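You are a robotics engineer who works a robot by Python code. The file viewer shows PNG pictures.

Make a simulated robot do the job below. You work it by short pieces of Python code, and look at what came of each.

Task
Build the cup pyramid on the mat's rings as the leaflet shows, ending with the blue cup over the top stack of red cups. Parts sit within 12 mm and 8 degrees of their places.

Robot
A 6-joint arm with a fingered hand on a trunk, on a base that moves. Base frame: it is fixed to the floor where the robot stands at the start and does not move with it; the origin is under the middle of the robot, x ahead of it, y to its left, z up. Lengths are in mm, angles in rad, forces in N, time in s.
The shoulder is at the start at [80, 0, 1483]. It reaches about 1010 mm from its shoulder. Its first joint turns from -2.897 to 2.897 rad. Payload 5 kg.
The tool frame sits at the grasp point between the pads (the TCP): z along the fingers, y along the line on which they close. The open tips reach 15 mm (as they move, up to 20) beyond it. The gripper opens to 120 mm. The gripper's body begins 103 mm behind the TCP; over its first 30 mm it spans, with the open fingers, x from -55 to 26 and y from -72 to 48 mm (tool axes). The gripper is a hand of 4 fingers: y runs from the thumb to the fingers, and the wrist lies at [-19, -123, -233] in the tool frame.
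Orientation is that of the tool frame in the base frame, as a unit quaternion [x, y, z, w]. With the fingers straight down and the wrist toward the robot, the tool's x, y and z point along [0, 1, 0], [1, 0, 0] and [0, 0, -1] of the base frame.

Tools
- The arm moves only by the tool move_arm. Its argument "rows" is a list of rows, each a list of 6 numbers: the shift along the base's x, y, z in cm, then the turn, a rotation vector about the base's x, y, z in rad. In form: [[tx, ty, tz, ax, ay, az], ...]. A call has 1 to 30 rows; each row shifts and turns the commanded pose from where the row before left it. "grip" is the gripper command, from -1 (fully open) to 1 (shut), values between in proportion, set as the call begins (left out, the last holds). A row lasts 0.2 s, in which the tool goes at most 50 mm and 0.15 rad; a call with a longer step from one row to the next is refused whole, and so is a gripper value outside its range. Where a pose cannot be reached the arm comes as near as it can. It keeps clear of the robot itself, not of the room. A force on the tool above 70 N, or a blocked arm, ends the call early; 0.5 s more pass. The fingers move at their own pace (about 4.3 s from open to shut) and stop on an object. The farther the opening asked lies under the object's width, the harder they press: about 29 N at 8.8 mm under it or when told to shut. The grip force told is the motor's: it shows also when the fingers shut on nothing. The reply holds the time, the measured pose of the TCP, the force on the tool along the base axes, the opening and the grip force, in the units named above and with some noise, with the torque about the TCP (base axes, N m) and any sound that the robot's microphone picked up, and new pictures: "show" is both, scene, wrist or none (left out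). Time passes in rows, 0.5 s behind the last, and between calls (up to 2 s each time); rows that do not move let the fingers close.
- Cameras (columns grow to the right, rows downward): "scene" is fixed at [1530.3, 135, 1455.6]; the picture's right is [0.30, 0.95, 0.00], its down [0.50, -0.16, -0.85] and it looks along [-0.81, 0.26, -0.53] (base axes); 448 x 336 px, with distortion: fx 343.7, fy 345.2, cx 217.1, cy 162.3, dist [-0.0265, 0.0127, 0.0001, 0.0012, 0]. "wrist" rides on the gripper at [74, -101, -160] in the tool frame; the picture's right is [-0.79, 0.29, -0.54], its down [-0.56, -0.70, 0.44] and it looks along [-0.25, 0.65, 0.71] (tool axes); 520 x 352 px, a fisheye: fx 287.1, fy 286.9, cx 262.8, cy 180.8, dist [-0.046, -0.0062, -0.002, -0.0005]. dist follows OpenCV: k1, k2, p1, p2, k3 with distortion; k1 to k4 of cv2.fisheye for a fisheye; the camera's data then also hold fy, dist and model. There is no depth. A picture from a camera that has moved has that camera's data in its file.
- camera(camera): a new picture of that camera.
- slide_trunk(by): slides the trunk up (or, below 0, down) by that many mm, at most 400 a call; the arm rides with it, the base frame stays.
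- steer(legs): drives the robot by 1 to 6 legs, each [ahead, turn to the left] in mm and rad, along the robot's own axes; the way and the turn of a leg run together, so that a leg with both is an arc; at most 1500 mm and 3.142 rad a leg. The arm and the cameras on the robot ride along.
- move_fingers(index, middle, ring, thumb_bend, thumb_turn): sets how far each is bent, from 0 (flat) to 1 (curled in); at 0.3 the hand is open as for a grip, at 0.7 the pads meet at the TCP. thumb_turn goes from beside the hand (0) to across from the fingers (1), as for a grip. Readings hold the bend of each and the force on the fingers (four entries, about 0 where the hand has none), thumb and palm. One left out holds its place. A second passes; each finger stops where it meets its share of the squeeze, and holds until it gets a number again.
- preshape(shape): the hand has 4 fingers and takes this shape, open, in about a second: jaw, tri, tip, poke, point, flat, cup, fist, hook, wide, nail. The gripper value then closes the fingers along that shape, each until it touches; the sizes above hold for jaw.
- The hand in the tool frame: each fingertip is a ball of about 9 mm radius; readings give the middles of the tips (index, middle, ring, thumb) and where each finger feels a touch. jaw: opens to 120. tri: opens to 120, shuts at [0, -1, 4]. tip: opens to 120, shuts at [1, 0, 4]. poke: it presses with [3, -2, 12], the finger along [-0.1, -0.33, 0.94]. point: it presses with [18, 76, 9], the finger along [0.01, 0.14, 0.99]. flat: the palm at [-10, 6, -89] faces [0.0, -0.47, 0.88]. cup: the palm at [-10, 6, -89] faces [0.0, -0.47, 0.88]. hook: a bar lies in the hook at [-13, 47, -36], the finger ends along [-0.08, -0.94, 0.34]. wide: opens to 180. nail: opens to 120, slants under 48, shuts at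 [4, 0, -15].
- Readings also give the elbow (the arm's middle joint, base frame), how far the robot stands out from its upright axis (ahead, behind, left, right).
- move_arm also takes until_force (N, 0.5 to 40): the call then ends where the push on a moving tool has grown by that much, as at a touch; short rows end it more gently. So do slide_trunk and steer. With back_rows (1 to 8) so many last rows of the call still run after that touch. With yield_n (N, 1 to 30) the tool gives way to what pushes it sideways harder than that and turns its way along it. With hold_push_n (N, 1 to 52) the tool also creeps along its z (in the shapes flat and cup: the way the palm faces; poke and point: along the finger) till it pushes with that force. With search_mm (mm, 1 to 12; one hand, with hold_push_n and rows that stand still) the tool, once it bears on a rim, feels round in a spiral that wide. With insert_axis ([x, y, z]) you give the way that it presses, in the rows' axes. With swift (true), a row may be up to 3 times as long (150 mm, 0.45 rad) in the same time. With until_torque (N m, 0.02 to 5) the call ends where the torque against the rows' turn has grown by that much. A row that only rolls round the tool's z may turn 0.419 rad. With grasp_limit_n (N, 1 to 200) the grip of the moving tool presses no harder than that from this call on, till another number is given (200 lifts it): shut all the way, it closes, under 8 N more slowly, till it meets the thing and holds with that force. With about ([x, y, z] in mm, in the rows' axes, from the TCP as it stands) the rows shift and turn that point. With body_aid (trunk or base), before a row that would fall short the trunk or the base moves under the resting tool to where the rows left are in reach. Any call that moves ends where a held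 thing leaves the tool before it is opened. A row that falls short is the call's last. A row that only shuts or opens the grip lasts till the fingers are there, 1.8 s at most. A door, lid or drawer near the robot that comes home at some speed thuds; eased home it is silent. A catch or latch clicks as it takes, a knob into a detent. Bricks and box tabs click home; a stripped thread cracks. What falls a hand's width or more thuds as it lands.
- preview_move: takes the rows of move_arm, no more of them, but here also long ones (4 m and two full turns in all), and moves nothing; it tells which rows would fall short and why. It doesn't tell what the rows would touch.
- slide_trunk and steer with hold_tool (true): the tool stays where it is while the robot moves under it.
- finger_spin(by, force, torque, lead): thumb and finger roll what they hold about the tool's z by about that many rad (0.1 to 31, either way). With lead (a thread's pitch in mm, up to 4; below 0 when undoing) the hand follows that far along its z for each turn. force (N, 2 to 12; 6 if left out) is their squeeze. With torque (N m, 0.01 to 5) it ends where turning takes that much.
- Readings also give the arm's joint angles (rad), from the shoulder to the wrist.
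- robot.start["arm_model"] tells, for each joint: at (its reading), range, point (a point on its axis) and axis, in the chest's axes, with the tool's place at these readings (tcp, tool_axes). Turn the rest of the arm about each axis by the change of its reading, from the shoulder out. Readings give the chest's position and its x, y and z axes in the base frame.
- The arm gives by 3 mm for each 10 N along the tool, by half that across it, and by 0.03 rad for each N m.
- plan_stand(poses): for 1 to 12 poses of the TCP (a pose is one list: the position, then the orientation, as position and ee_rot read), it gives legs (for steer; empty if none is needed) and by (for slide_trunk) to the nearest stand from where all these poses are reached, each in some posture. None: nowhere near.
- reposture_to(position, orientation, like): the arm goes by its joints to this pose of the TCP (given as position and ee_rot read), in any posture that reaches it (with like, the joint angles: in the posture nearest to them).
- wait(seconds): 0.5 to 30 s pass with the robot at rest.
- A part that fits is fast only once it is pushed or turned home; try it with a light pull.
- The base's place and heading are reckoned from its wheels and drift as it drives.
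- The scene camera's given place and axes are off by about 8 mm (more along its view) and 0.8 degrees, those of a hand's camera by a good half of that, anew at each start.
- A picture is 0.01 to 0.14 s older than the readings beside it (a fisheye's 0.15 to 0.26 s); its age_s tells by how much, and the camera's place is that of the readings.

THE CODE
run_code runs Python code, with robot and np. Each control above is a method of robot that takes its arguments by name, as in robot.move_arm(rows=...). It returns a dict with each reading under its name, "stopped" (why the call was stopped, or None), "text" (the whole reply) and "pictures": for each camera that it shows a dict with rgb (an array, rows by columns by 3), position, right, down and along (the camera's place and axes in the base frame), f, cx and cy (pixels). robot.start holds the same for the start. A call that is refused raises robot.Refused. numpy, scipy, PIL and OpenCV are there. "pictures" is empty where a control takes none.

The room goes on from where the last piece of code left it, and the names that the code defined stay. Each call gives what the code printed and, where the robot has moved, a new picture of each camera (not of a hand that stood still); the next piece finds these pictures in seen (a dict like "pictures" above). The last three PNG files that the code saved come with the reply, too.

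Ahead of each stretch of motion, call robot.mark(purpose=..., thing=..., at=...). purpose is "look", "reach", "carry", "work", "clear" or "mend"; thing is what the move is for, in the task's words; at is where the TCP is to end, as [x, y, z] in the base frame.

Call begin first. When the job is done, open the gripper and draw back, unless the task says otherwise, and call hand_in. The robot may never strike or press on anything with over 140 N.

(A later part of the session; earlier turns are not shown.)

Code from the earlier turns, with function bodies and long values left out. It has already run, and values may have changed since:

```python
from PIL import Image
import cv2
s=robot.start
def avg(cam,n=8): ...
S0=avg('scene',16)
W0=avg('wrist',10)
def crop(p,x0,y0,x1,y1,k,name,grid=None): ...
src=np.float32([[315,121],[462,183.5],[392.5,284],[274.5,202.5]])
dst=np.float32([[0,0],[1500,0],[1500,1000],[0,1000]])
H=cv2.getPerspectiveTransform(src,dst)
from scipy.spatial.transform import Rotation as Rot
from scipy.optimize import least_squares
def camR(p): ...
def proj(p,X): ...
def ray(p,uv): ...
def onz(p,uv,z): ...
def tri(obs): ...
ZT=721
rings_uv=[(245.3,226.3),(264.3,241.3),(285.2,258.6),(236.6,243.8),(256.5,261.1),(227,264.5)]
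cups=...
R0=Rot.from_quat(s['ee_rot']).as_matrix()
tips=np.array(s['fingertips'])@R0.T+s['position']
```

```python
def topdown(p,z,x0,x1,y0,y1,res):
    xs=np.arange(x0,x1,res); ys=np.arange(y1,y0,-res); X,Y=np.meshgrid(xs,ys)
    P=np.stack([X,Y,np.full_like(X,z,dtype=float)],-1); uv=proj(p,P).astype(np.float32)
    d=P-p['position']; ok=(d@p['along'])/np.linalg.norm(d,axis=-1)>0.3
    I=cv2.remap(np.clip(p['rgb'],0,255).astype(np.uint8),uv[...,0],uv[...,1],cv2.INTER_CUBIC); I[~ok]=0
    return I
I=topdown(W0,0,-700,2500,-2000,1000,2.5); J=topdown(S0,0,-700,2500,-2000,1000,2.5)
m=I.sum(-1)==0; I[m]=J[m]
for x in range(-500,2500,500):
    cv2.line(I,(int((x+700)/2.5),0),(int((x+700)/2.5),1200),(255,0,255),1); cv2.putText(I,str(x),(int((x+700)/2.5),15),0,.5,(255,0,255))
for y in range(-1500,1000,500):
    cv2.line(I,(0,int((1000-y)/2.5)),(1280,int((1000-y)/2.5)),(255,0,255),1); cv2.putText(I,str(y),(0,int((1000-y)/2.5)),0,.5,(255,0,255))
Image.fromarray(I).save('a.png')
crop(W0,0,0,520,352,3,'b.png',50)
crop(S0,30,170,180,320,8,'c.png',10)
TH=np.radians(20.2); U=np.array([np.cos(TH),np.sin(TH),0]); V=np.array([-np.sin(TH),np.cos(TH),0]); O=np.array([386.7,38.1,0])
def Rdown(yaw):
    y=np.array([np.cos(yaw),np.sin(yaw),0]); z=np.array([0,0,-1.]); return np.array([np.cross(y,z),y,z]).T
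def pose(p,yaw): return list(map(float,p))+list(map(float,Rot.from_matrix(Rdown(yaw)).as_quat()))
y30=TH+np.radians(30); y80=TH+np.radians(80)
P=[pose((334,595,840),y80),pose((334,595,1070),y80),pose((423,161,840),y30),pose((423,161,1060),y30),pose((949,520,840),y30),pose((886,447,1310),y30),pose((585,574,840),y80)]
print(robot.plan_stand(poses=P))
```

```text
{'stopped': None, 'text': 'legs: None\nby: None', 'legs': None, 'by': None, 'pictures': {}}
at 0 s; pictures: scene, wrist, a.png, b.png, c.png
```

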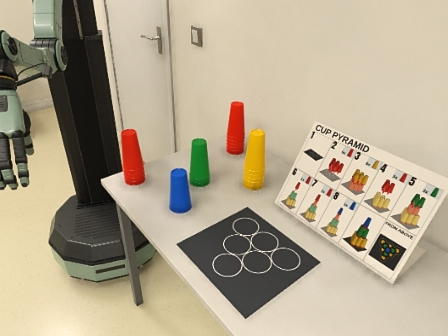

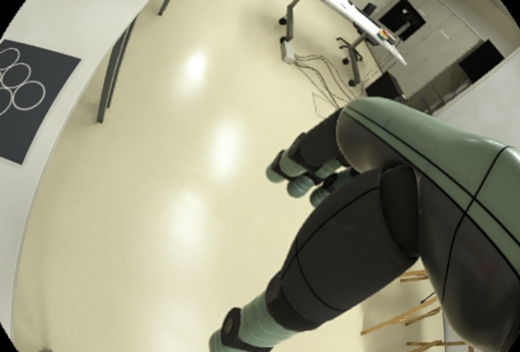

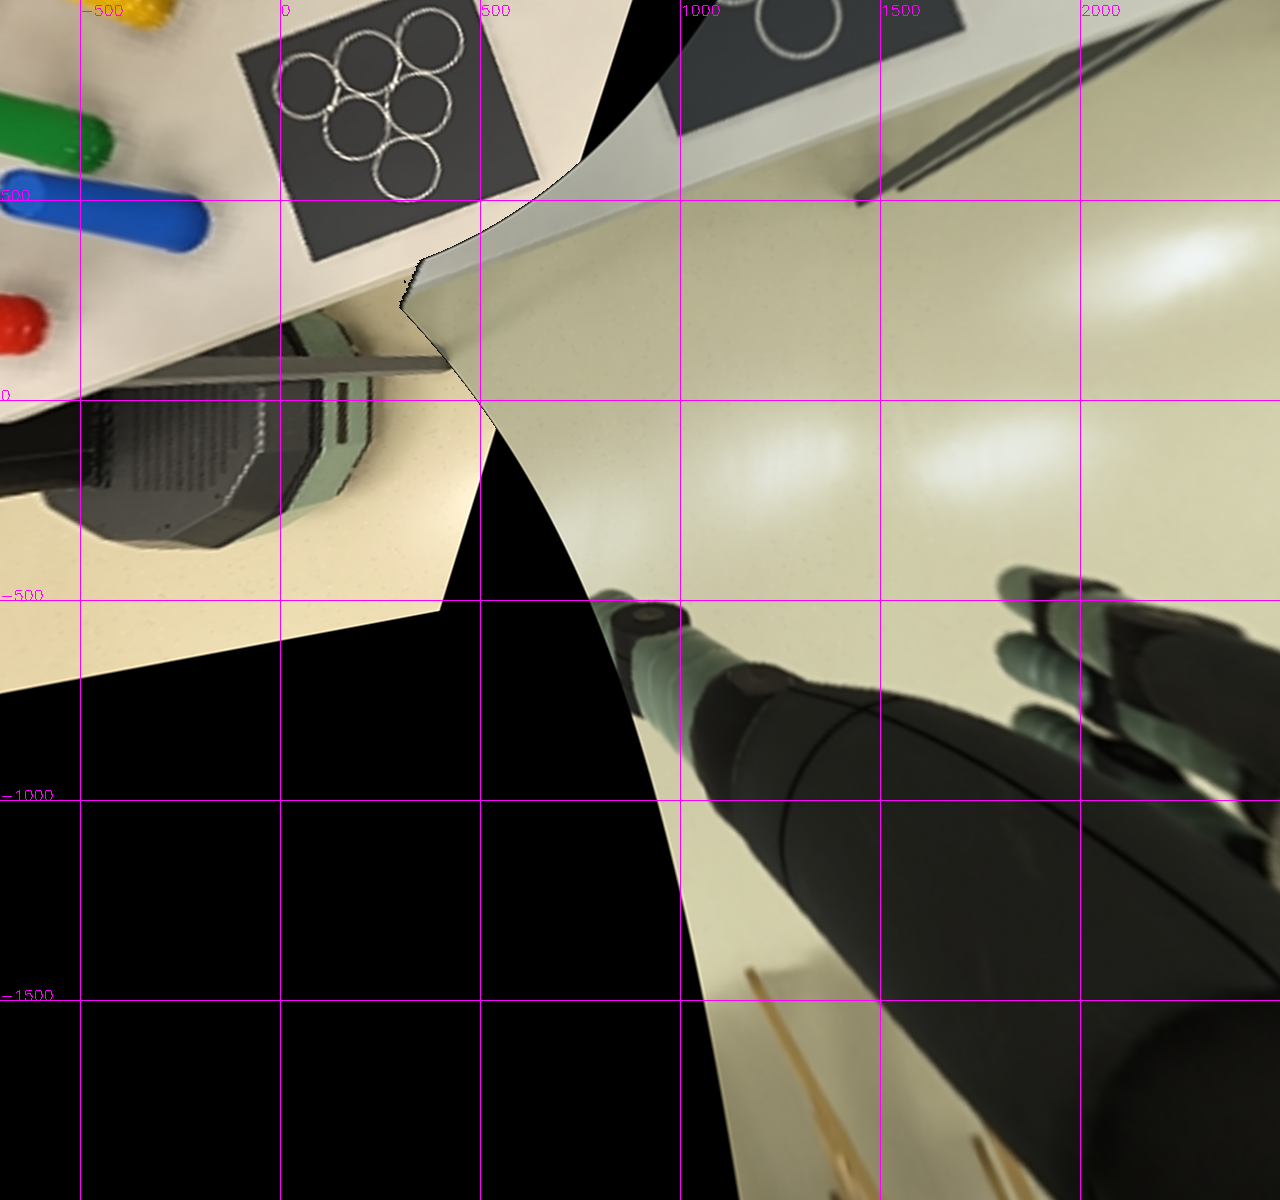

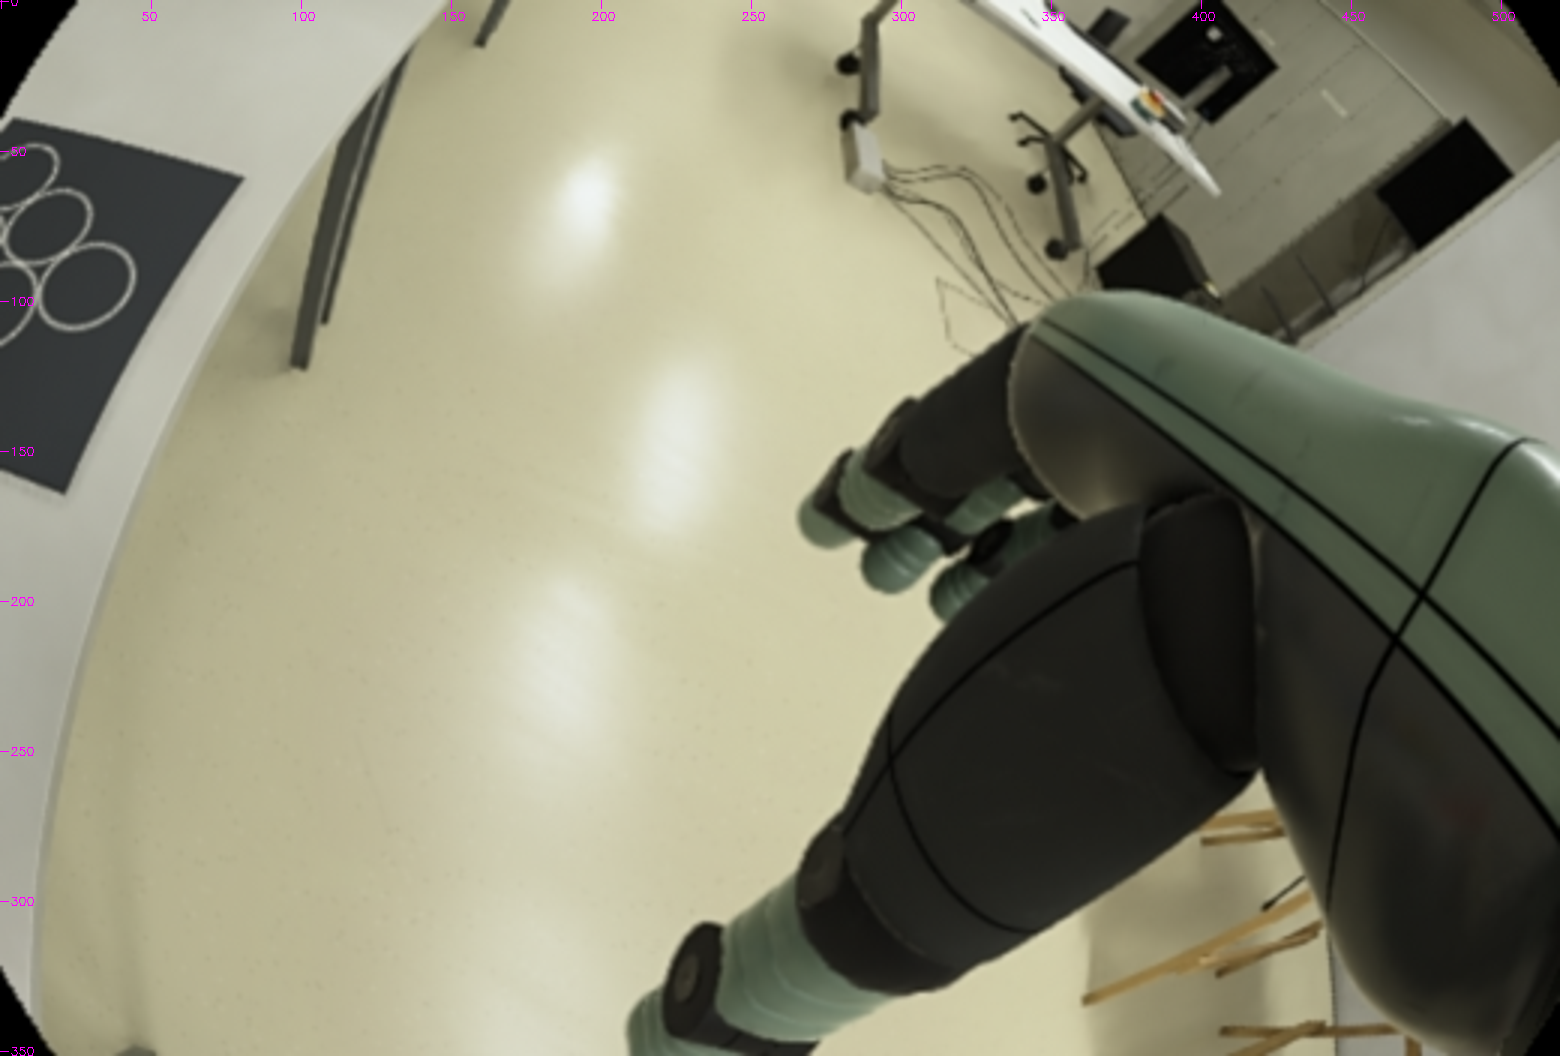

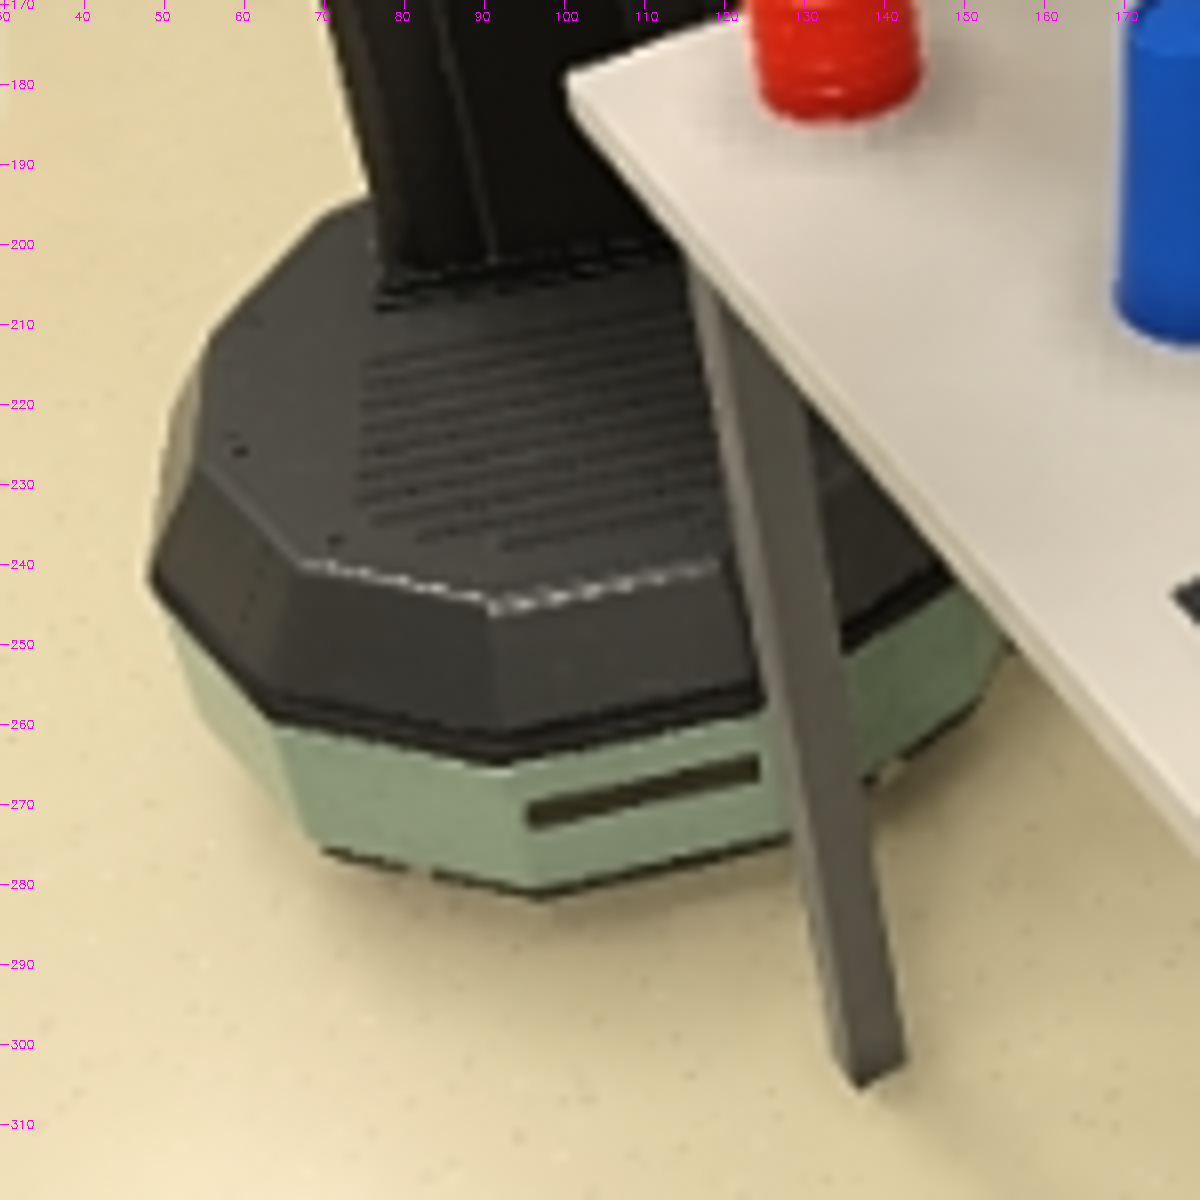

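```python
AM=s['arm_model']; q0=np.array(AM['at']); QR=np.array(AM['range']); PT=np.array(AM['point']); AX=np.array(AM['axis']); JI=[0,1,3,4,5,6]
def rodr(a,t):
    a=a/np.linalg.norm(a);K=np.array([[0,-a[2],a[1]],[a[2],0,-a[0]],[-a[1],a[0],0]]);return np.eye(3)+np.sin(t)*K+(1-np.cos(t))*K@K
def fk(q):
    R=np.eye(3);t=np.zeros(3);pts={}
    for j in JI:
        pts[j]=R@PT[j]+t
        Rj=rodr(AX[j],q[j]-q0[j]); t=t+R@(PT[j]-Rj@PT[j]); R=R@Rj
    return R@np.array(AM['tcp'])+t, R@np.array(AM['tool_axes']).T, pts
WR=np.array([-19.4,-122.9,-233.])
L1=np.linalg.norm(PT[3]-PT[1]); L2=np.linalg.norm(PT[5]-PT[3])
def quick(sh,p,R):
    w=np.array(p)+R@WR-sh; d=np.linalg.norm(w); h=np.hypot(*w[:2]); az=np.arctan2(w[1],w[0]); el=np.arctan2(w[2],h)
    if d>L1+L2: return dict(d=d,j5=9,up=0,az=az,elb=np.zeros(3))
    a1=np.arccos((L1**2+d*d-L2**2)/(2*L1*d)); a2=np.arccos((L2**2+d*d-L1**2)/(2*L2*d))
    fe=el+a2+np.radians(6.5); f=np.array([np.cos(fe)*np.cos(az),np.cos(fe)*np.sin(az),np.sin(fe)])
    a6=R@np.array([0,0.6019,0.7986]); ue=el-a1
    return dict(d=d,j5=np.arccos(f@a6),up=ue+np.pi/2,az=az,elb=sh+L1*np.array([np.cos(ue)*np.cos(az),np.cos(ue)*np.sin(az),np.sin(ue)]))
print(quick(np.array([80,0,1482.]),s['position'],R0))
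def T(u,v,z): return O+u*U+v*V+[0,0,z]
def ev(su,sv,zs):
    out=[]
    for nm,u,v,zz,yaw,k in [('R6',144,541,(840,1062),75,0),('r2',694,257,(840,1000),30,0),('r5',611,115,(840,1000),30,0),('Y',373,434,(840,1062),60,0),('R5',77,102,(840,1050),40,1),('G',236,289,(840,1020),50,1),('L2',569,233,(990,1150),30,1),('R5',77,102,(840,1050),40,2),('B',316,151,(840,),40,2),('top',611,210,(1140,1305),30,2)]:
        for z in zz:
            r=quick(T(su,sv,zs[k]),T(u,v,z),Rdown(TH+np.radians(yaw))); out.append(f"{nm}@{z}: d{r['d']:.0f} j5 {r['j5']:.2f} up {r['up']:.2f} ez {r['elb'][2]:.0f}")
    print(su,sv,zs);print('\n'.join(out))
ev(150,-255,(1330,1480,1558))
ev(280,-230,(1330,1480,1558))
print(onz(S0,[(70,276),(96.5,282),(128,274),(150,258)],15),onz(S0,[(48,242),(64,260),(93,265),(125,258)],150),onz(S0,[(133.5,302),(137,306),(143,302)],0))
print(onz(W0,[(45,349.5)],0))
```

```text
{'d': np.float64(617.727174776808), 'j5': np.float64(1.3539569658907826), 'up': np.float64(0.6594731567767858), 'az': np.float64(-0.17402172051877368), 'elb': array([ 326.75,  -43.38, 1158.84])}
150 -255 (1330, 1480, 1558)
R6@840: d720 j5 1.02 up 0.94 ez 1090
R6@1062: d673 j5 1.51 up 1.10 ez 1145
r2@840: d674 j5 1.17 up 0.76 ez 1035
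r2@1000: d631 j5 1.53 up 0.90 ez 1075
r5@840: d533 j5 1.42 up 0.37 ez 949
r5@1000: d477 j5 1.83 up 0.59 ez 989
Y@840: d653 j5 1.22 up 0.70 ez 1017
Y@1062: d601 j5 1.70 up 0.93 ez 1087
R5@840: d509 j5 1.56 up -0.09 ez 1073
R5@1050: d363 j5 2.08 up 0.09 ez 1073
G@840: d598 j5 1.15 up 0.24 ez 1083
G@1020: d493 j5 1.62 up 0.34 ez 1094
L2@990: d581 j5 1.38 up 0.50 ez 1121
L2@1150: d530 j5 1.77 up 0.69 ez 1163
R5@840: d573 j5 1.38 up -0.07 ez 1150
R5@1050: d411 j5 1.88 up -0.02 ez 1149
B@840: d583 j5 0.95 up -0.03 ez 1149
top@1140: d563 j5 1.53 up 0.59 ez 1218
top@1305: d532 j5 1.89 up 0.83 ez 1283
280 -230 (1330, 1480, 1558)
R6@840: d712 j5 1.10 up 0.91 ez 1078
R6@1062: d665 j5 1.58 up 1.08 ez 1137
r2@840: d578 j5 1.39 up 0.49 ez 969
r2@1000: d526 j5 1.77 up 0.68 ez 1012
r5@840: d438 j5 1.52 up 0.12 ez 924
r5@1000: d368 j5 2.01 up 0.40 ez 953
Y@840: d607 j5 1.35 up 0.57 ez 985
Y@1062: d551 j5 1.85 up 0.84 ez 1057
R5@840: d551 j5 1.77 up 0.07 ez 1072
R5@1050: d420 j5 2.24 up 0.23 ez 1082
G@840: d589 j5 1.30 up 0.21 ez 1080
G@1020: d483 j5 1.74 up 0.31 ez 1091
L2@990: d501 j5 1.53 up 0.29 ez 1088
L2@1150: d441 j5 1.95 up 0.52 ez 1126
R5@840: d611 j5 1.58 up 0.09 ez 1151
R5@1050: d462 j5 2.07 up 0.13 ez 1153
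B@840: d565 j5 1.16 up -0.10 ez 1151
top@1140: d469 j5 1.70 up 0.38 ez 1178
top@1305: d431 j5 2.11 up 0.69 ez 1242
[[ 157.78 -232.58   15.  ]
 [ 238.45 -100.88   15.  ]
 [ 234.79   58.3    15.  ]
 [ 159.69  184.55   15.  ]] [[  17.13 -318.77  150.  ]
 [ 173.46 -230.77  150.  ]
 [ 249.56  -92.93  150.  ]
 [ 250.75   60.7   150.  ]] [[402.09  66.74   0.  ]
 [429.54  80.44   0.  ]
 [415.93 111.01   0.  ]]
[[405.46 125.44   0.  ]]
at 0 s; pictures: none, as the robot has not moved
```

```python
Lg=np.array([420,100.]); Gl=T(145,-330,0)[:2]; Rr=np.linalg.norm(Gl-Lg); D=np.linalg.norm(Lg)
h1=np.arctan2(Lg[1],Lg[0])-np.arcsin(Rr/D); l1=np.sqrt(D*D-Rr*Rr)
h2=np.arctan2(*(Gl-Lg)[::-1])+np.pi/2; h3=np.radians(100)
print(Rr,h1,l1,h2,h3)
robot.mark(purpose="reach",thing="stack of red cups (drive to the table's long side)",at=[582,550,1028])
r=robot.steer(legs=[[0,float(h1)],[float(l1),0]])
print(r['text'])
```

```text
387.7579851443647 -0.8817484630891379 189.85190269466014 0.5930958662891415 1.7453292519943295
time: 4.7
position: [548.8, -794.8, 1026.0]
ee_rot: [0.942, 0.337, 0.0, -0.001]
contact_force: [0.0, 0.3, 0.2]
moment: [0.04, -0.01, -0.02]
finger_gap: 119.9
gripper_force: 0.0
shape: jaw
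bend: [0.3, 0.3, 0.3, 0.3, 0.97]
finger forces: [0.0, 0.0, 0.1, 0.0, 0.0, 0.0]
fingertips: [[8.1, 67.3, 4.0], [-13.7, 68.3, 5.7], [-37.0, 68.8, 0.0], [0.3, -69.8, 1.9]]
joint angles: [0.173, 0.56, 0.0, 1.428, 0.106, -1.351, -0.162]
elbow: [296.8, -427.7, 1159.2]
trunk travel left (down, up): [-762.0, 78.0]
robot x, y, heading: [118.7, -147.4, -0.884]
stands out: [863.0, 296.0, 338.0, 338.0]
chest position: [122.0, -149.4, 1483.8]
chest axes: [[0.6347, -0.7728, -0.0014], [0.7728, 0.6347, 0.0], [0.0009, -0.0011, 1.0]]
at 5 s; pictures: scene, wrist
```

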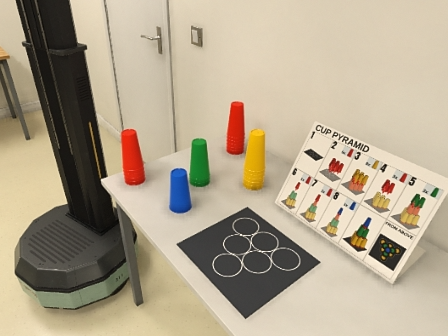

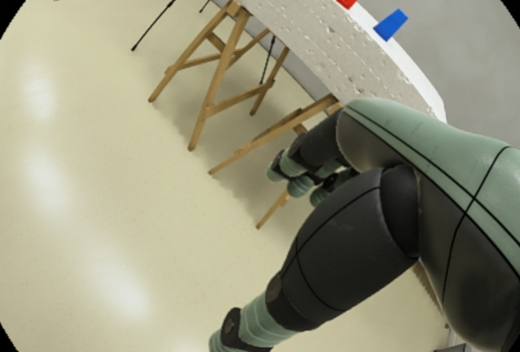

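```python
dh=h2-(-0.884)
r=robot.steer(legs=[[float(Rr*dh),float(dh)],[0,float(h3-h2)]])
print(r['text'])
```

```text
time: 13.0
position: [572.7, 546.1, 1026.8]
ee_rot: [-0.098, 0.995, -0.001, 0.0]
contact_force: [0.9, 0.1, -1.2]
moment: [0.01, 0.0, -0.03]
finger_gap: 119.9
gripper_force: 0.1
shape: jaw
bend: [0.3, 0.3, 0.3, 0.3, 0.97]
finger forces: [0.1, 0.1, 0.0, 0.0, 0.0, 0.0]
fingertips: [[8.1, 67.3, 4.0], [-13.7, 68.3, 5.7], [-37.0, 68.8, 0.0], [0.3, -69.8, 1.9]]
joint angles: [0.173, 0.56, 0.0, 1.428, 0.106, -1.351, -0.162]
elbow: [623.1, 105.1, 1157.6]
trunk travel left (down, up): [-762.0, 78.0]
robot x, y, heading: [644.7, -223.3, 1.769]
stands out: [862.0, 296.0, 338.0, 338.0]
chest position: [645.5, -223.9, 1484.0]
chest axes: [[-0.1955, 0.9807, -0.0004], [-0.9807, -0.1955, 0.0001], [0.0, 0.0004, 1.0]]
cut short: leg 1
at 13 s; pictures: scene, wrist
```

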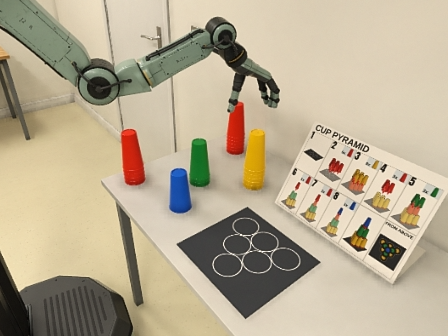

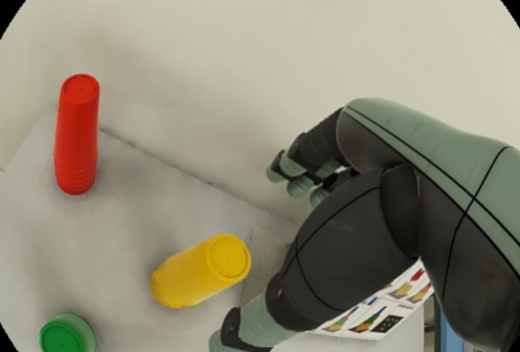

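```python
last=r
S1=avg('scene',10); W1=avg('wrist',8)
print({a:b for a,b in S1.items() if a!='rgb'});print({a:b for a,b in W1.items() if a!='rgb'})
for i in range(4):
    p=robot.camera(camera='wrist')['pictures']['wrist']; print(p['position'],p['along']*1000,p['right']*1000)
crop(W1,0,50,300,352,4,'a.png',20)
crop(S1,190,5,300,125,10,'b.png',10)
R1=Rot.from_quat(r['ee_rot']).as_matrix(); tips=np.array(r['fingertips'])@R1.T+r['position']; print(proj(S1,tips))
print(tri([(S1,(236.8,103.3)),(W1,(82,88))]),tri([(S1,(257,131.8)),(W1,(230,256))]),tri([(S1,(198.6,141)),(W1,(60,340))]),sep='\n')
print(onz(W1,[(55,102),(160,160),(300,228)],721))
```

```text
{'position': array([1530.3,  135. , 1455.6]), 'right': array([0.3 , 0.95, 0.  ]), 'down': array([ 0.5 , -0.16, -0.85]), 'along': array([-0.81,  0.26, -0.53]), 'f': 343.7, 'cx': 217.1, 'cy': 162.3, 'fy': 345.2, 'dist': array([-0.03,  0.01,  0.  ,  0.  ,  0.  ]), 'model': 'radial', 'age_s': 0.124}
{'position': array([ 519.6,  432.2, 1187.8]), 'right': array([0.72, 0.44, 0.54]), 'down': array([ 0.69, -0.58, -0.44]), 'along': array([ 0.12,  0.69, -0.71]), 'f': 287.1, 'cx': 262.8, 'cy': 180.8, 'fy': 286.9, 'dist': array([-0.05, -0.01, -0.  , -0.  ]), 'model': 'fisheye', 'age_s': 0.244}
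[ 519.6  432.2 1187.8] [ 120.2  690.5 -713.3] [716.9 436.6 543.5]
[ 519.6  432.2 1187.8] [ 120.2  690.5 -713.3] [716.9 436.6 543.5]
[ 519.6  432.2 1187.8] [ 120.2  690.5 -713.3] [716.9 436.6 543.5]
[ 519.6  432.2 1187.8] [ 120.2  690.5 -713.3] [716.9 436.6 543.5]
[[263.92 101.27]
 [268.02 103.91]
 [272.57 104.67]
 [229.7  109.38]]
(array([319.69, 598.02, 923.81]), [array([-1.41,  0.67]), array([ 4.04, -2.84])])
(array([584.21, 574.83, 929.11]), [array([-0.78,  0.45]), array([ 2.13, -1.85])])
(array([508.42, 388.21, 888.35]), [array([-1.43, -0.23]), array([ 3.63, -1.82])])
[[162.99 640.95 721.  ]
 [412.53 732.83 721.  ]
 [734.57 857.14 721.  ]]
at 13 s; pictures: a.png, b.png
```

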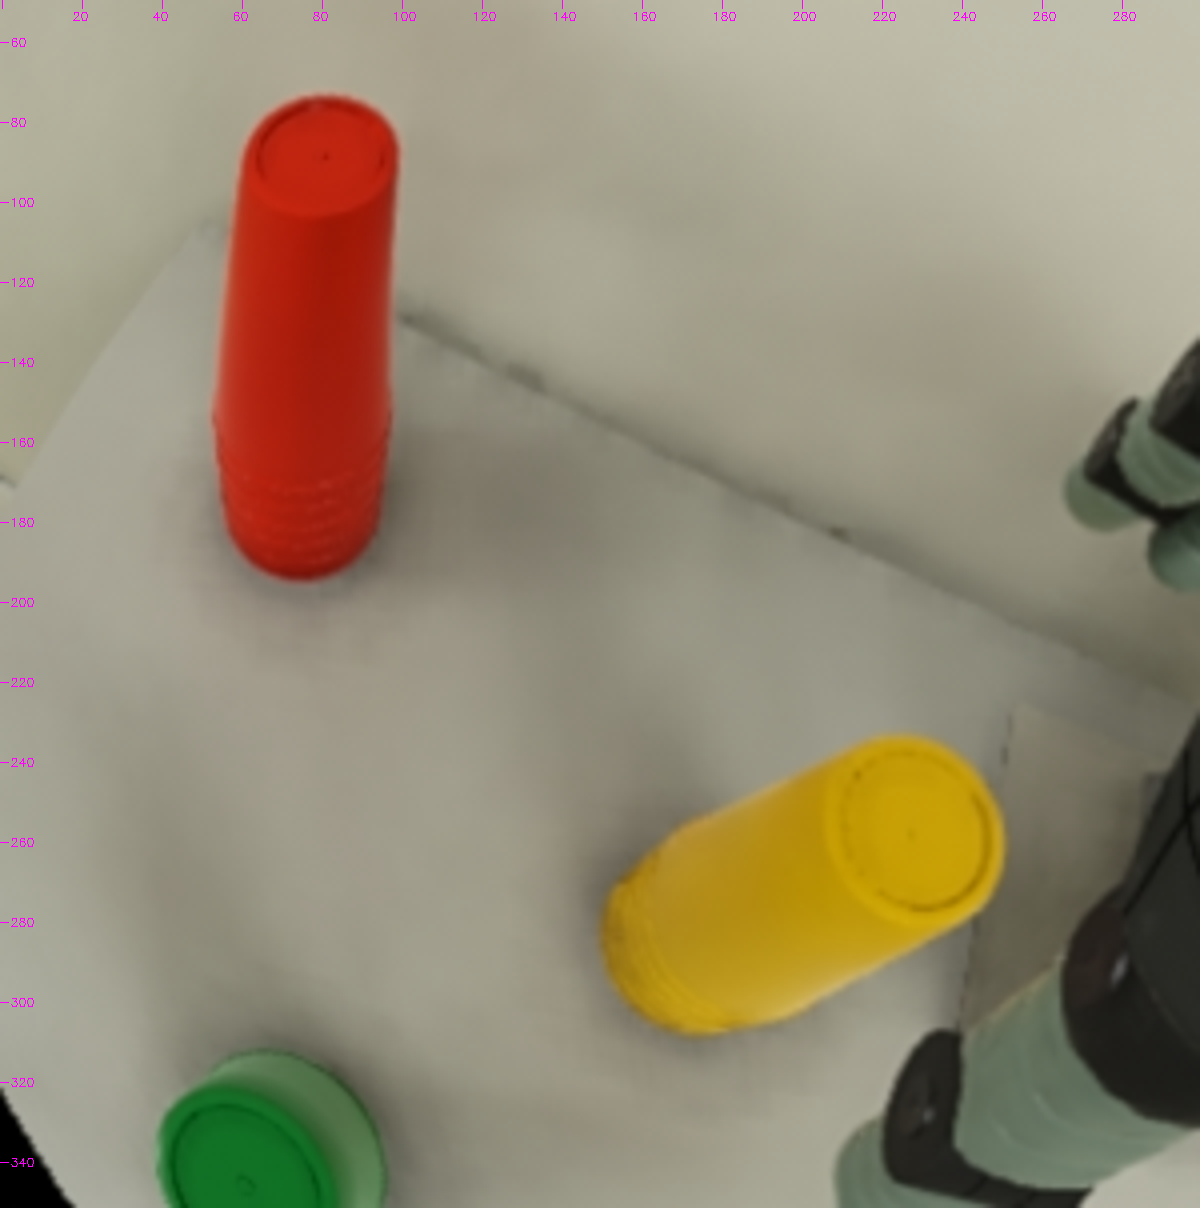

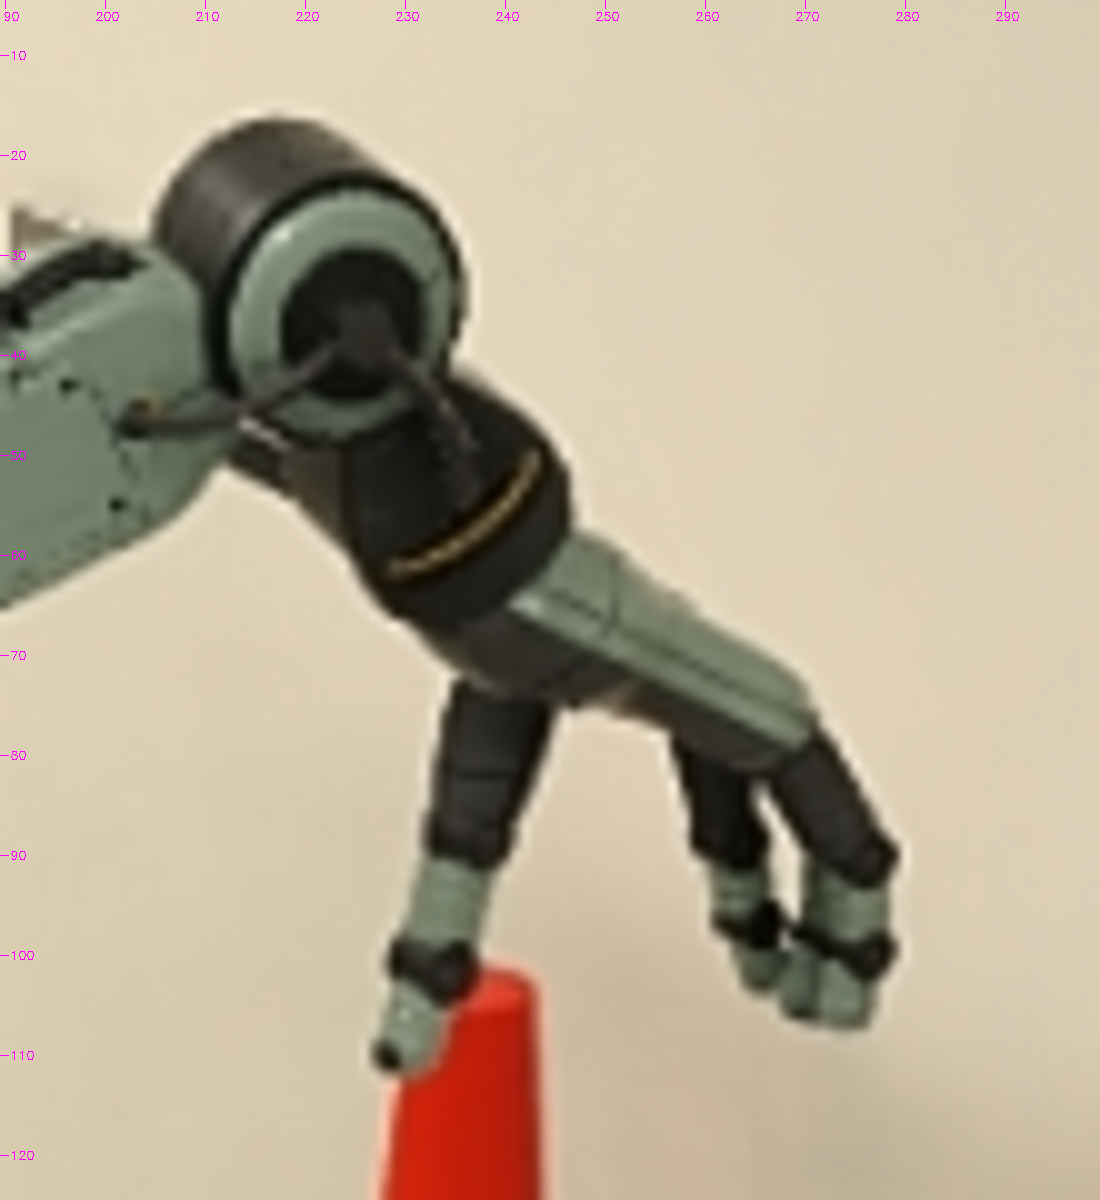

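```python
YAW=np.radians(110.3)
def Rof(r): return Rot.from_quat(r['ee_rot']).as_matrix()
def brief(r):
    print('t',r['time'],'pos',r['position'],'rot',np.round(Rot.from_matrix(Rof(r)@cmdR.T).as_rotvec()*1000),'F',r['contact_force'],'gap',r['finger_gap'],'gf',r['gripper_force'],'ff',r['finger forces'],'stop',r['stopped'])
    known=('time','position','ee_rot','contact_force','moment','finger_gap','gripper_force','shape','bend','finger forces','fingertips','joint angles','elbow','trunk travel','robot x','stands out','chest')
    for l in r['text'].split('\n'):
        if not l.startswith(known): print('   ',l)
def path(pts,blend=40):
    pts=[np.array(p,float) for p in pts]; out=[pts[0]]
    bl=blend if hasattr(blend,'__len__') else [blend]*len(pts)
    for i in range(1,len(pts)-1):
        a,b,c=pts[i-1:i+2]; la=np.linalg.norm(a-b); lc=np.linalg.norm(c-b)
        bi=bl[i-1]; bi=bi if hasattr(bi,'__len__') else (bi,bi)
        A=b+(a-b)/la*min(bi[0],la*(1 if i==1 else .5)); C=b+(c-b)/lc*min(bi[1],lc*(1 if i==len(pts)-2 else .5))
        out+=[(1-t)**2*A+2*t*(1-t)*b+t*t*C for t in np.linspace(0,1,20)]
    out.append(pts[-1]); out=np.array(out); S=np.r_[0,np.cumsum(np.linalg.norm(np.diff(out,axis=0),axis=1)+1e-9)]
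    return out,S
def mkrows(wps,R=None,v=225,a0=450,a1=350,blend=40,nmin=1):
    P,S=path([cmdP]+list(wps),blend); L=S[-1]
    ss=np.linspace(0,L,800); sm=(ss[1:]+ss[:-1])/2
    vv=np.minimum(v,np.minimum(np.sqrt(2*a0*sm),np.sqrt(2*a1*(L-sm)))); tt=np.r_[0,np.cumsum(np.diff(ss)/vv)]
    rv=Rot.from_matrix((cmdR if R is None else R)@cmdR.T).as_rotvec()
    n=max(nmin,int(np.ceil(tt[-1]/.2)))
    while True:
        sk=np.interp(np.linspace(0,tt[-1],n+1),tt,ss)
        if np.diff(sk).max()/L*np.linalg.norm(rv)<0.14: break
        n+=1
    Q=np.stack([np.interp(sk,S,P[:,i]) for i in range(3)],1)
    return np.c_[np.diff(Q,axis=0)/10,np.outer(np.diff(sk)/L,rv)]
def go(wps,R=None,v=225,a0=450,a1=350,blend=40,nmin=1,quiet=False,**kw):
    global cmdP,cmdR,last
    rows=mkrows(wps,R,v,a0,a1,blend,nmin)
    last=robot.move_arm(rows=rows.tolist(),**kw)
    cmdP=np.array(wps[-1],float)
    if R is not None: cmdR=R
    if last['stopped']: cmdP=np.array(last['position'],float)
    if not quiet or last['stopped']: print('cmd',cmdP,end=' '); brief(last)
    return last
def gv(gap): return float(1-gap/60)
robot.mark(purpose="reach",thing="red cup on top of the far stack",at=[326,598,975])
last=robot.slide_trunk(by=-160,hold_tool=True); cmdP=np.array(last['position'],float); cmdR=Rof(last); brief(last)
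last=robot.preshape(shape='tri'); print(last['text'])
print(robot.preview_move(rows=mkrows([[326,598,1020],[326,598,830]],Rdown(YAW)).tolist())['text'])
```

```text
t 16.0 pos [573.1, 546.8, 1027.6] rot [0. 0. 0.] F [0.4, 0.1, 0.4] gap 119.9 gf 0.0 ff [0.1, 0.0, 0.1, 0.0, 0.0, 0.0] stop None
time: 16.9
position: [573.1, 546.6, 1027.5]
ee_rot: [-0.098, 0.995, -0.001, 0.0]
contact_force: [-0.9, -0.7, -0.6]
moment: [-0.02, 0.05, -0.04]
finger_gap: 118.4
gripper_force: 0.1
shape: tri
bend: [0.31, 0.3, 0.92, 0.3, 0.97]
finger forces: [0.0, 0.1, 0.0, 0.0, 0.0, 0.0]
fingertips: [[11.5, 67.6, 4.3], [-10.9, 68.6, 4.8], [-33.0, -9.0, -59.7], [0.3, -69.8, 1.9]]
joint angles: [0.173, 0.75, 0.0, 1.597, 0.105, -1.709, -0.124]
elbow: [619.4, 157.2, 1049.6]
trunk travel left (down, up): [-602.0, 238.0]
robot x, y, heading: [644.7, -223.3, 1.769]
stands out: [862.0, 296.0, 338.0, 338.0]
chest position: [644.9, -224.9, 1321.0]
chest axes: [[-0.1954, 0.9807, -0.0001], [-0.9807, -0.1954, 0.0], [0.0, 0.0001, 1.0]]
every row is in reach
fingertips at the last pose, as now bent (base frame): [[291.0, 657.0, 826.0], [312.0, 666.0, 825.0], [359.0, 600.0, 890.0], [350.0, 531.0, 828.0]]
at 17 s; pictures: scene, wrist
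```

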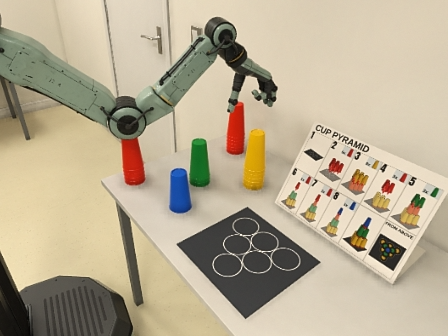

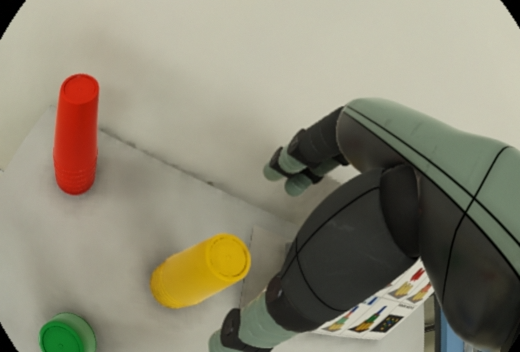

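```python
VIEWS=[]
def snap(tag,n=5):
    d=dict(tag=tag,S=avg('scene',n),W=avg('wrist',n),r={k:v for k,v in last.items() if k!='pictures'},cmdP=cmdP.copy(),cmdR=cmdR.copy()); VIEWS.append(d); return d
v0=snap('start')
go([[400,585,1020],[326,597,965]],Rdown(YAW),blend=70,grip=gv(80))
v1=snap('aboveR6'); print(last['fingertips'],last['joint angles'],last['elbow'])
for v in VIEWS:
    R=Rof(v['r']); print(R.T@(v['W']['position']-v['r']['position']),(R.T@camR(v['W'])).T.ravel()*1000)
```

```text
cmd [326. 597. 965.] t 19.1 pos [324.5, 596.0, 965.9] rot [ 3. -4. -3.] F [0.4, 0.2, 0.8] gap 80.3 gf 0.1 ff [0.0, 0.0, 0.0, 0.0, 0.0, 0.0] stop None
    joints allow a turn about the tool's z of: [1.047, -0.698]
[[11.2, 48.6, 4.4], [-11.7, 49.3, 4.7], [-33.4, -8.2, -64.9], [-0.2, -50.3, 3.7]] [-0.171, 0.925, 0.0, 1.026, -0.014, -1.306, 0.016] [505.6, 177.1, 1111.6]
[  74.78 -102.4  -160.58] [-788.43  286.64 -544.26 -560.74 -698.68  444.33 -252.9   655.51  711.58]
[  73.01 -101.65 -160.34] [-789.45  288.9  -541.58 -559.75 -700.9   442.06 -251.89  652.13  715.04]
at 19 s; pictures: scene, wrist
```

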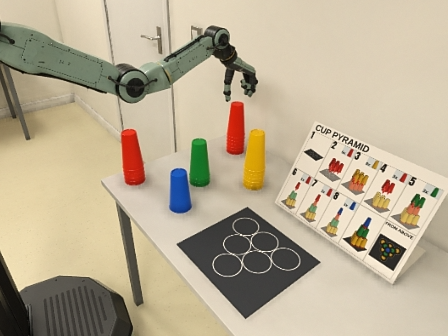

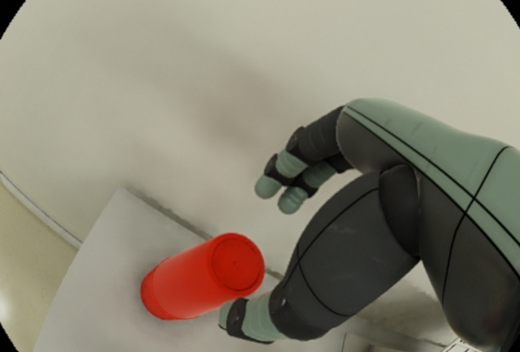

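```python
from scipy.ndimage import map_coordinates, gaussian_filter1d
from scipy.spatial import ConvexHull
# nominal mount
Ms=[(Rof(s).T@(W0['position']-s['position']),Rof(s).T@camR(W0))]+[(Rof(v['r']).T@(v['W']['position']-v['r']['position']),Rof(v['r']).T@camR(v['W'])) for v in VIEWS]+[(R1.T@(W1['position']-r['position']),R1.T@camR(W1))]
print([m[0] for m in Ms])
CP=np.array([74,-101.3,-160.2]); CR=Rot.from_matrix([m[1] for m in Ms]).mean().as_matrix()
def toolpose(W):
    R=camR(W)@CR.T; return W['position']-R@CP,R
def corr(p,c):
    R=camR(p); q=dict(p); q['position']=p['position']+R@c[:3]; R=R@Rot.from_rotvec(np.array(c[3:6])/1000).as_matrix()
    q['right'],q['down'],q['along']=R.T
    if len(c)>6: q['f']=p['f']*(1+c[6]/1000); q['fy']=p['fy']*(1+c[6]/1000)
    return q
ang=np.linspace(0,2*np.pi,72,endpoint=False); CIR=np.c_[np.cos(ang),np.sin(ang),0*ang]
def cuppts(B,n,G,R=np.eye(3)):
    H,rt,rb,pit=G[:4]; z1=(n-1)*pit
    P=np.r_[CIR*rb+[0,0,1],CIR*rb+[0,0,z1+1.01],CIR*rt+[0,0,z1+H]]
    return P@R.T+B
def virt(p,B):
    z=B-p['position']; z/=np.linalg.norm(z); x=np.cross(p['down'],z); x/=np.linalg.norm(x); return np.array([x,np.cross(z,x),z]).T
def outline(p,P,N=90):
    M=virt(p,P.mean(0)); c=(P-p['position'])@M; xy=c[:,:2]/c[:,2:]; h=xy[ConvexHull(xy).vertices]; h=np.r_[h,h[:1]]
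    S=np.r_[0,np.cumsum(np.linalg.norm(np.diff(h,axis=0),axis=1))]; t=np.linspace(0,S[-1],N,endpoint=False)
    q=np.c_[np.interp(t,S,h[:,0]),np.interp(t,S,h[:,1]),np.ones(N)]
    uv=proj(p,q@M.T*100+p['position']); tg=np.roll(uv,-1,0)-np.roll(uv,1,0); nr=np.c_[tg[:,1],-tg[:,0]]; nr/=np.linalg.norm(nr,axis=1)[:,None]
    if ((uv-uv.mean(0))*nr).sum()<0: nr=-nr
    return uv,nr
def iscol(c,col):
    r,g,b=c[...,0],c[...,1],c[...,2]
    return {'R':(r>2.0*g)&(r>2*b)&(r>60),'Y':(r>2.0*b)&(g>.6*r)&(g<.95*r)&(r>70),'G':(g>1.35*r)&(g>1.35*b)&(g>35),'B':(b>1.7*r)&(b>1.25*g)&(b>50)}[col]
def samp(im,P): return np.stack([map_coordinates(im[...,k].astype(float),[P[...,1],P[...,0]],order=1,mode='nearest') for k in range(3)],-1)
def edges(p,P,col,w=6,N=90,dark=False):
    uv,nr=outline(p,P,N); t=np.arange(-w-2.5,w+2.51,.25); Q=uv[:,None]+nr[:,None]*t[None,:,None]; C=samp(p['rgb'],Q); out=[]; h,wd=p['rgb'].shape[:2]
    for i in range(N):
        m=iscol(C[i],col); k=np.where(m[10:-11]&~m[11:-10])[0]+10
        if len(k)==0: continue
        k=k[np.argmin(abs(t[k]))]
        if not m[k-8:k].all() or m[k+2:k+10].any(): continue
        a,b=C[i,k-8],C[i,k+10]
        if b.max()<48 and not dark: continue
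        wv=np.array([.299,.587,.114]) if abs((b-a)@[.299,.587,.114])>35 else b-a
        f=((C[i,k-8:k+11]-a)@wv)/((b-a)@wv); j=np.argmax(f>.5)
        if j==0: continue
        e=uv[i]+nr[i]*(t[k-8+j-1]+.25*(.5-f[j-1])/(f[j]-f[j-1]))
        if 2<e[0]<wd-3 and 2<e[1]<h-3: out.append(e)
    return np.array(out).reshape(-1,2)
def sres(p,P,dc):
    M=virt(p,P.mean(0)); c=(P-p['position'])@M; eq=ConvexHull(c[:,:2]/c[:,2:]).equations
    d=dc@camR(p).T@M; xy=d[:,:2]/d[:,2:]
    return (xy@eq[:,:2].T+eq[:,2]).max(1)*p['f']
def camrays(p,E): return ray(p,E)@camR(p)
def show(p,box,k,name,lines=(),pts=()):
    x0,y0,x1,y1=box; I=crop(p,x0,y0,x1,y1,k,name,20)
    f=lambda q:np.round(((np.array(q)-[x0,y0]+.5)*k)).astype(np.int32)
    for l in lines: cv2.polylines(I,[f(l)],True,(0,255,255),1,cv2.LINE_AA)
    for E in pts:
        for e in f(E).reshape(-1,2): cv2.circle(I,tuple(map(int,e)),2,(0,0,255),-1)
    Image.fromarray(I).save(name); return I
G=np.array([135,25,38,15.]); ST={'R5':[423.5,160.8],'B':[630.8,290],'G':[507.8,391.3],'Y':[585.6,574.5],'R6':[328,596]}; NS={'R5':5,'B':1,'G':3,'Y':6,'R6':6}
OBS=[]
for p,kind,names,w in [(S0,'S',list(ST),3),(W1,'W',['R6','Y','G'],9),(v0['W'],'W',['R6','Y','G'],9),(v1['W'],'W',['R6'],12)]:
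    for nm in names:
        E=edges(p,cuppts(np.r_[ST[nm],ZT],NS[nm],G),nm[0],w); OBS.append((p,kind,nm,NS[nm],E,camrays(p,E))); print(kind,nm,len(E))
crop(v1['W'],130,130,350,352,6,'a.png',10)
P_,R_=toolpose(v1['W']); print(P_,proj(v1['W'],np.array(v1['r']['fingertips'])@R_.T+P_),proj(S0,np.array(v1['r']['fingertips'])@R_.T+P_))
def unpack(x): return x[:6],x[6:12],x[12],x[13:17],{k:x[17+2*i:19+2*i] for i,k in enumerate(ST)},x[27:29]
def res(x):
    cs,cw,zt,g,st,bias=unpack(x); o=[cs[:3]/15,cs[3:]/15,cw[:3]/3,cw[3:]/6,bias/.2]
    for p,kind,nm,n,E,dc in OBS:
        o.append((sres(corr(p,cs if kind=='S' else cw),cuppts(np.r_[st[nm],zt],n,g),dc)-bias[int(kind=='W')])/.5)
    return np.concatenate(o)
x0=np.r_[np.zeros(12),ZT,G,np.ravel(list(ST.values())),0,0]
f=least_squares(res,x0,loss='soft_l1',diff_step=None); print(unpack(f.x),np.std(f.fun)*.5); print(np.sqrt(np.diag(np.linalg.inv(f.jac.T@f.jac))))
```

```text
[array([  75.  , -101.35, -159.91]), array([  74.78, -102.4 , -160.58]), array([  73.01, -101.65, -160.34]), array([  74.33, -101.67, -160.78])]
S R5 84
S B 90
S G 90
S Y 89
S R6 90
W R6 88
W Y 90
W G 48
W R6 75
W Y 90
W G 47
W R6 88
[325.63 595.47 965.65] [[266.77 185.05]
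 [288.41 199.9 ]
 [365.17 244.83]
 [237.89 304.37]] [[242.94  92.2 ]
 [246.88  93.84]
 [240.19  81.11]
 [225.7   98.41]]
(array([  9.17, -11.03,   0.55,  -4.09, -14.13, -24.61]), array([1.07, 0.51, 0.76, 9.59, 2.56, 4.81]), np.float64(725.6024400350321), array([140.07,  25.11,  37.56,  14.71]), {'R5': array([437.49, 153.51]), 'B': array([634.58, 286.9 ]), 'G': array([511.17, 383.6 ]), 'Y': array([580.23, 567.62]), 'R6': array([328.25, 583.61])}, array([-0.19,  0.09])) 0.5092860529726253
[4.05 4.63 4.44 2.8  2.4  1.9  3.1  2.96 3.07 1.61 1.32 1.54 3.33 0.88 0.19 0.28 0.18 2.79 2.66 2.99 2.91 2.9  2.98 3.31 3.32 3.22 3.33 0.07 0.16]
at 19 s; pictures: a.png
```

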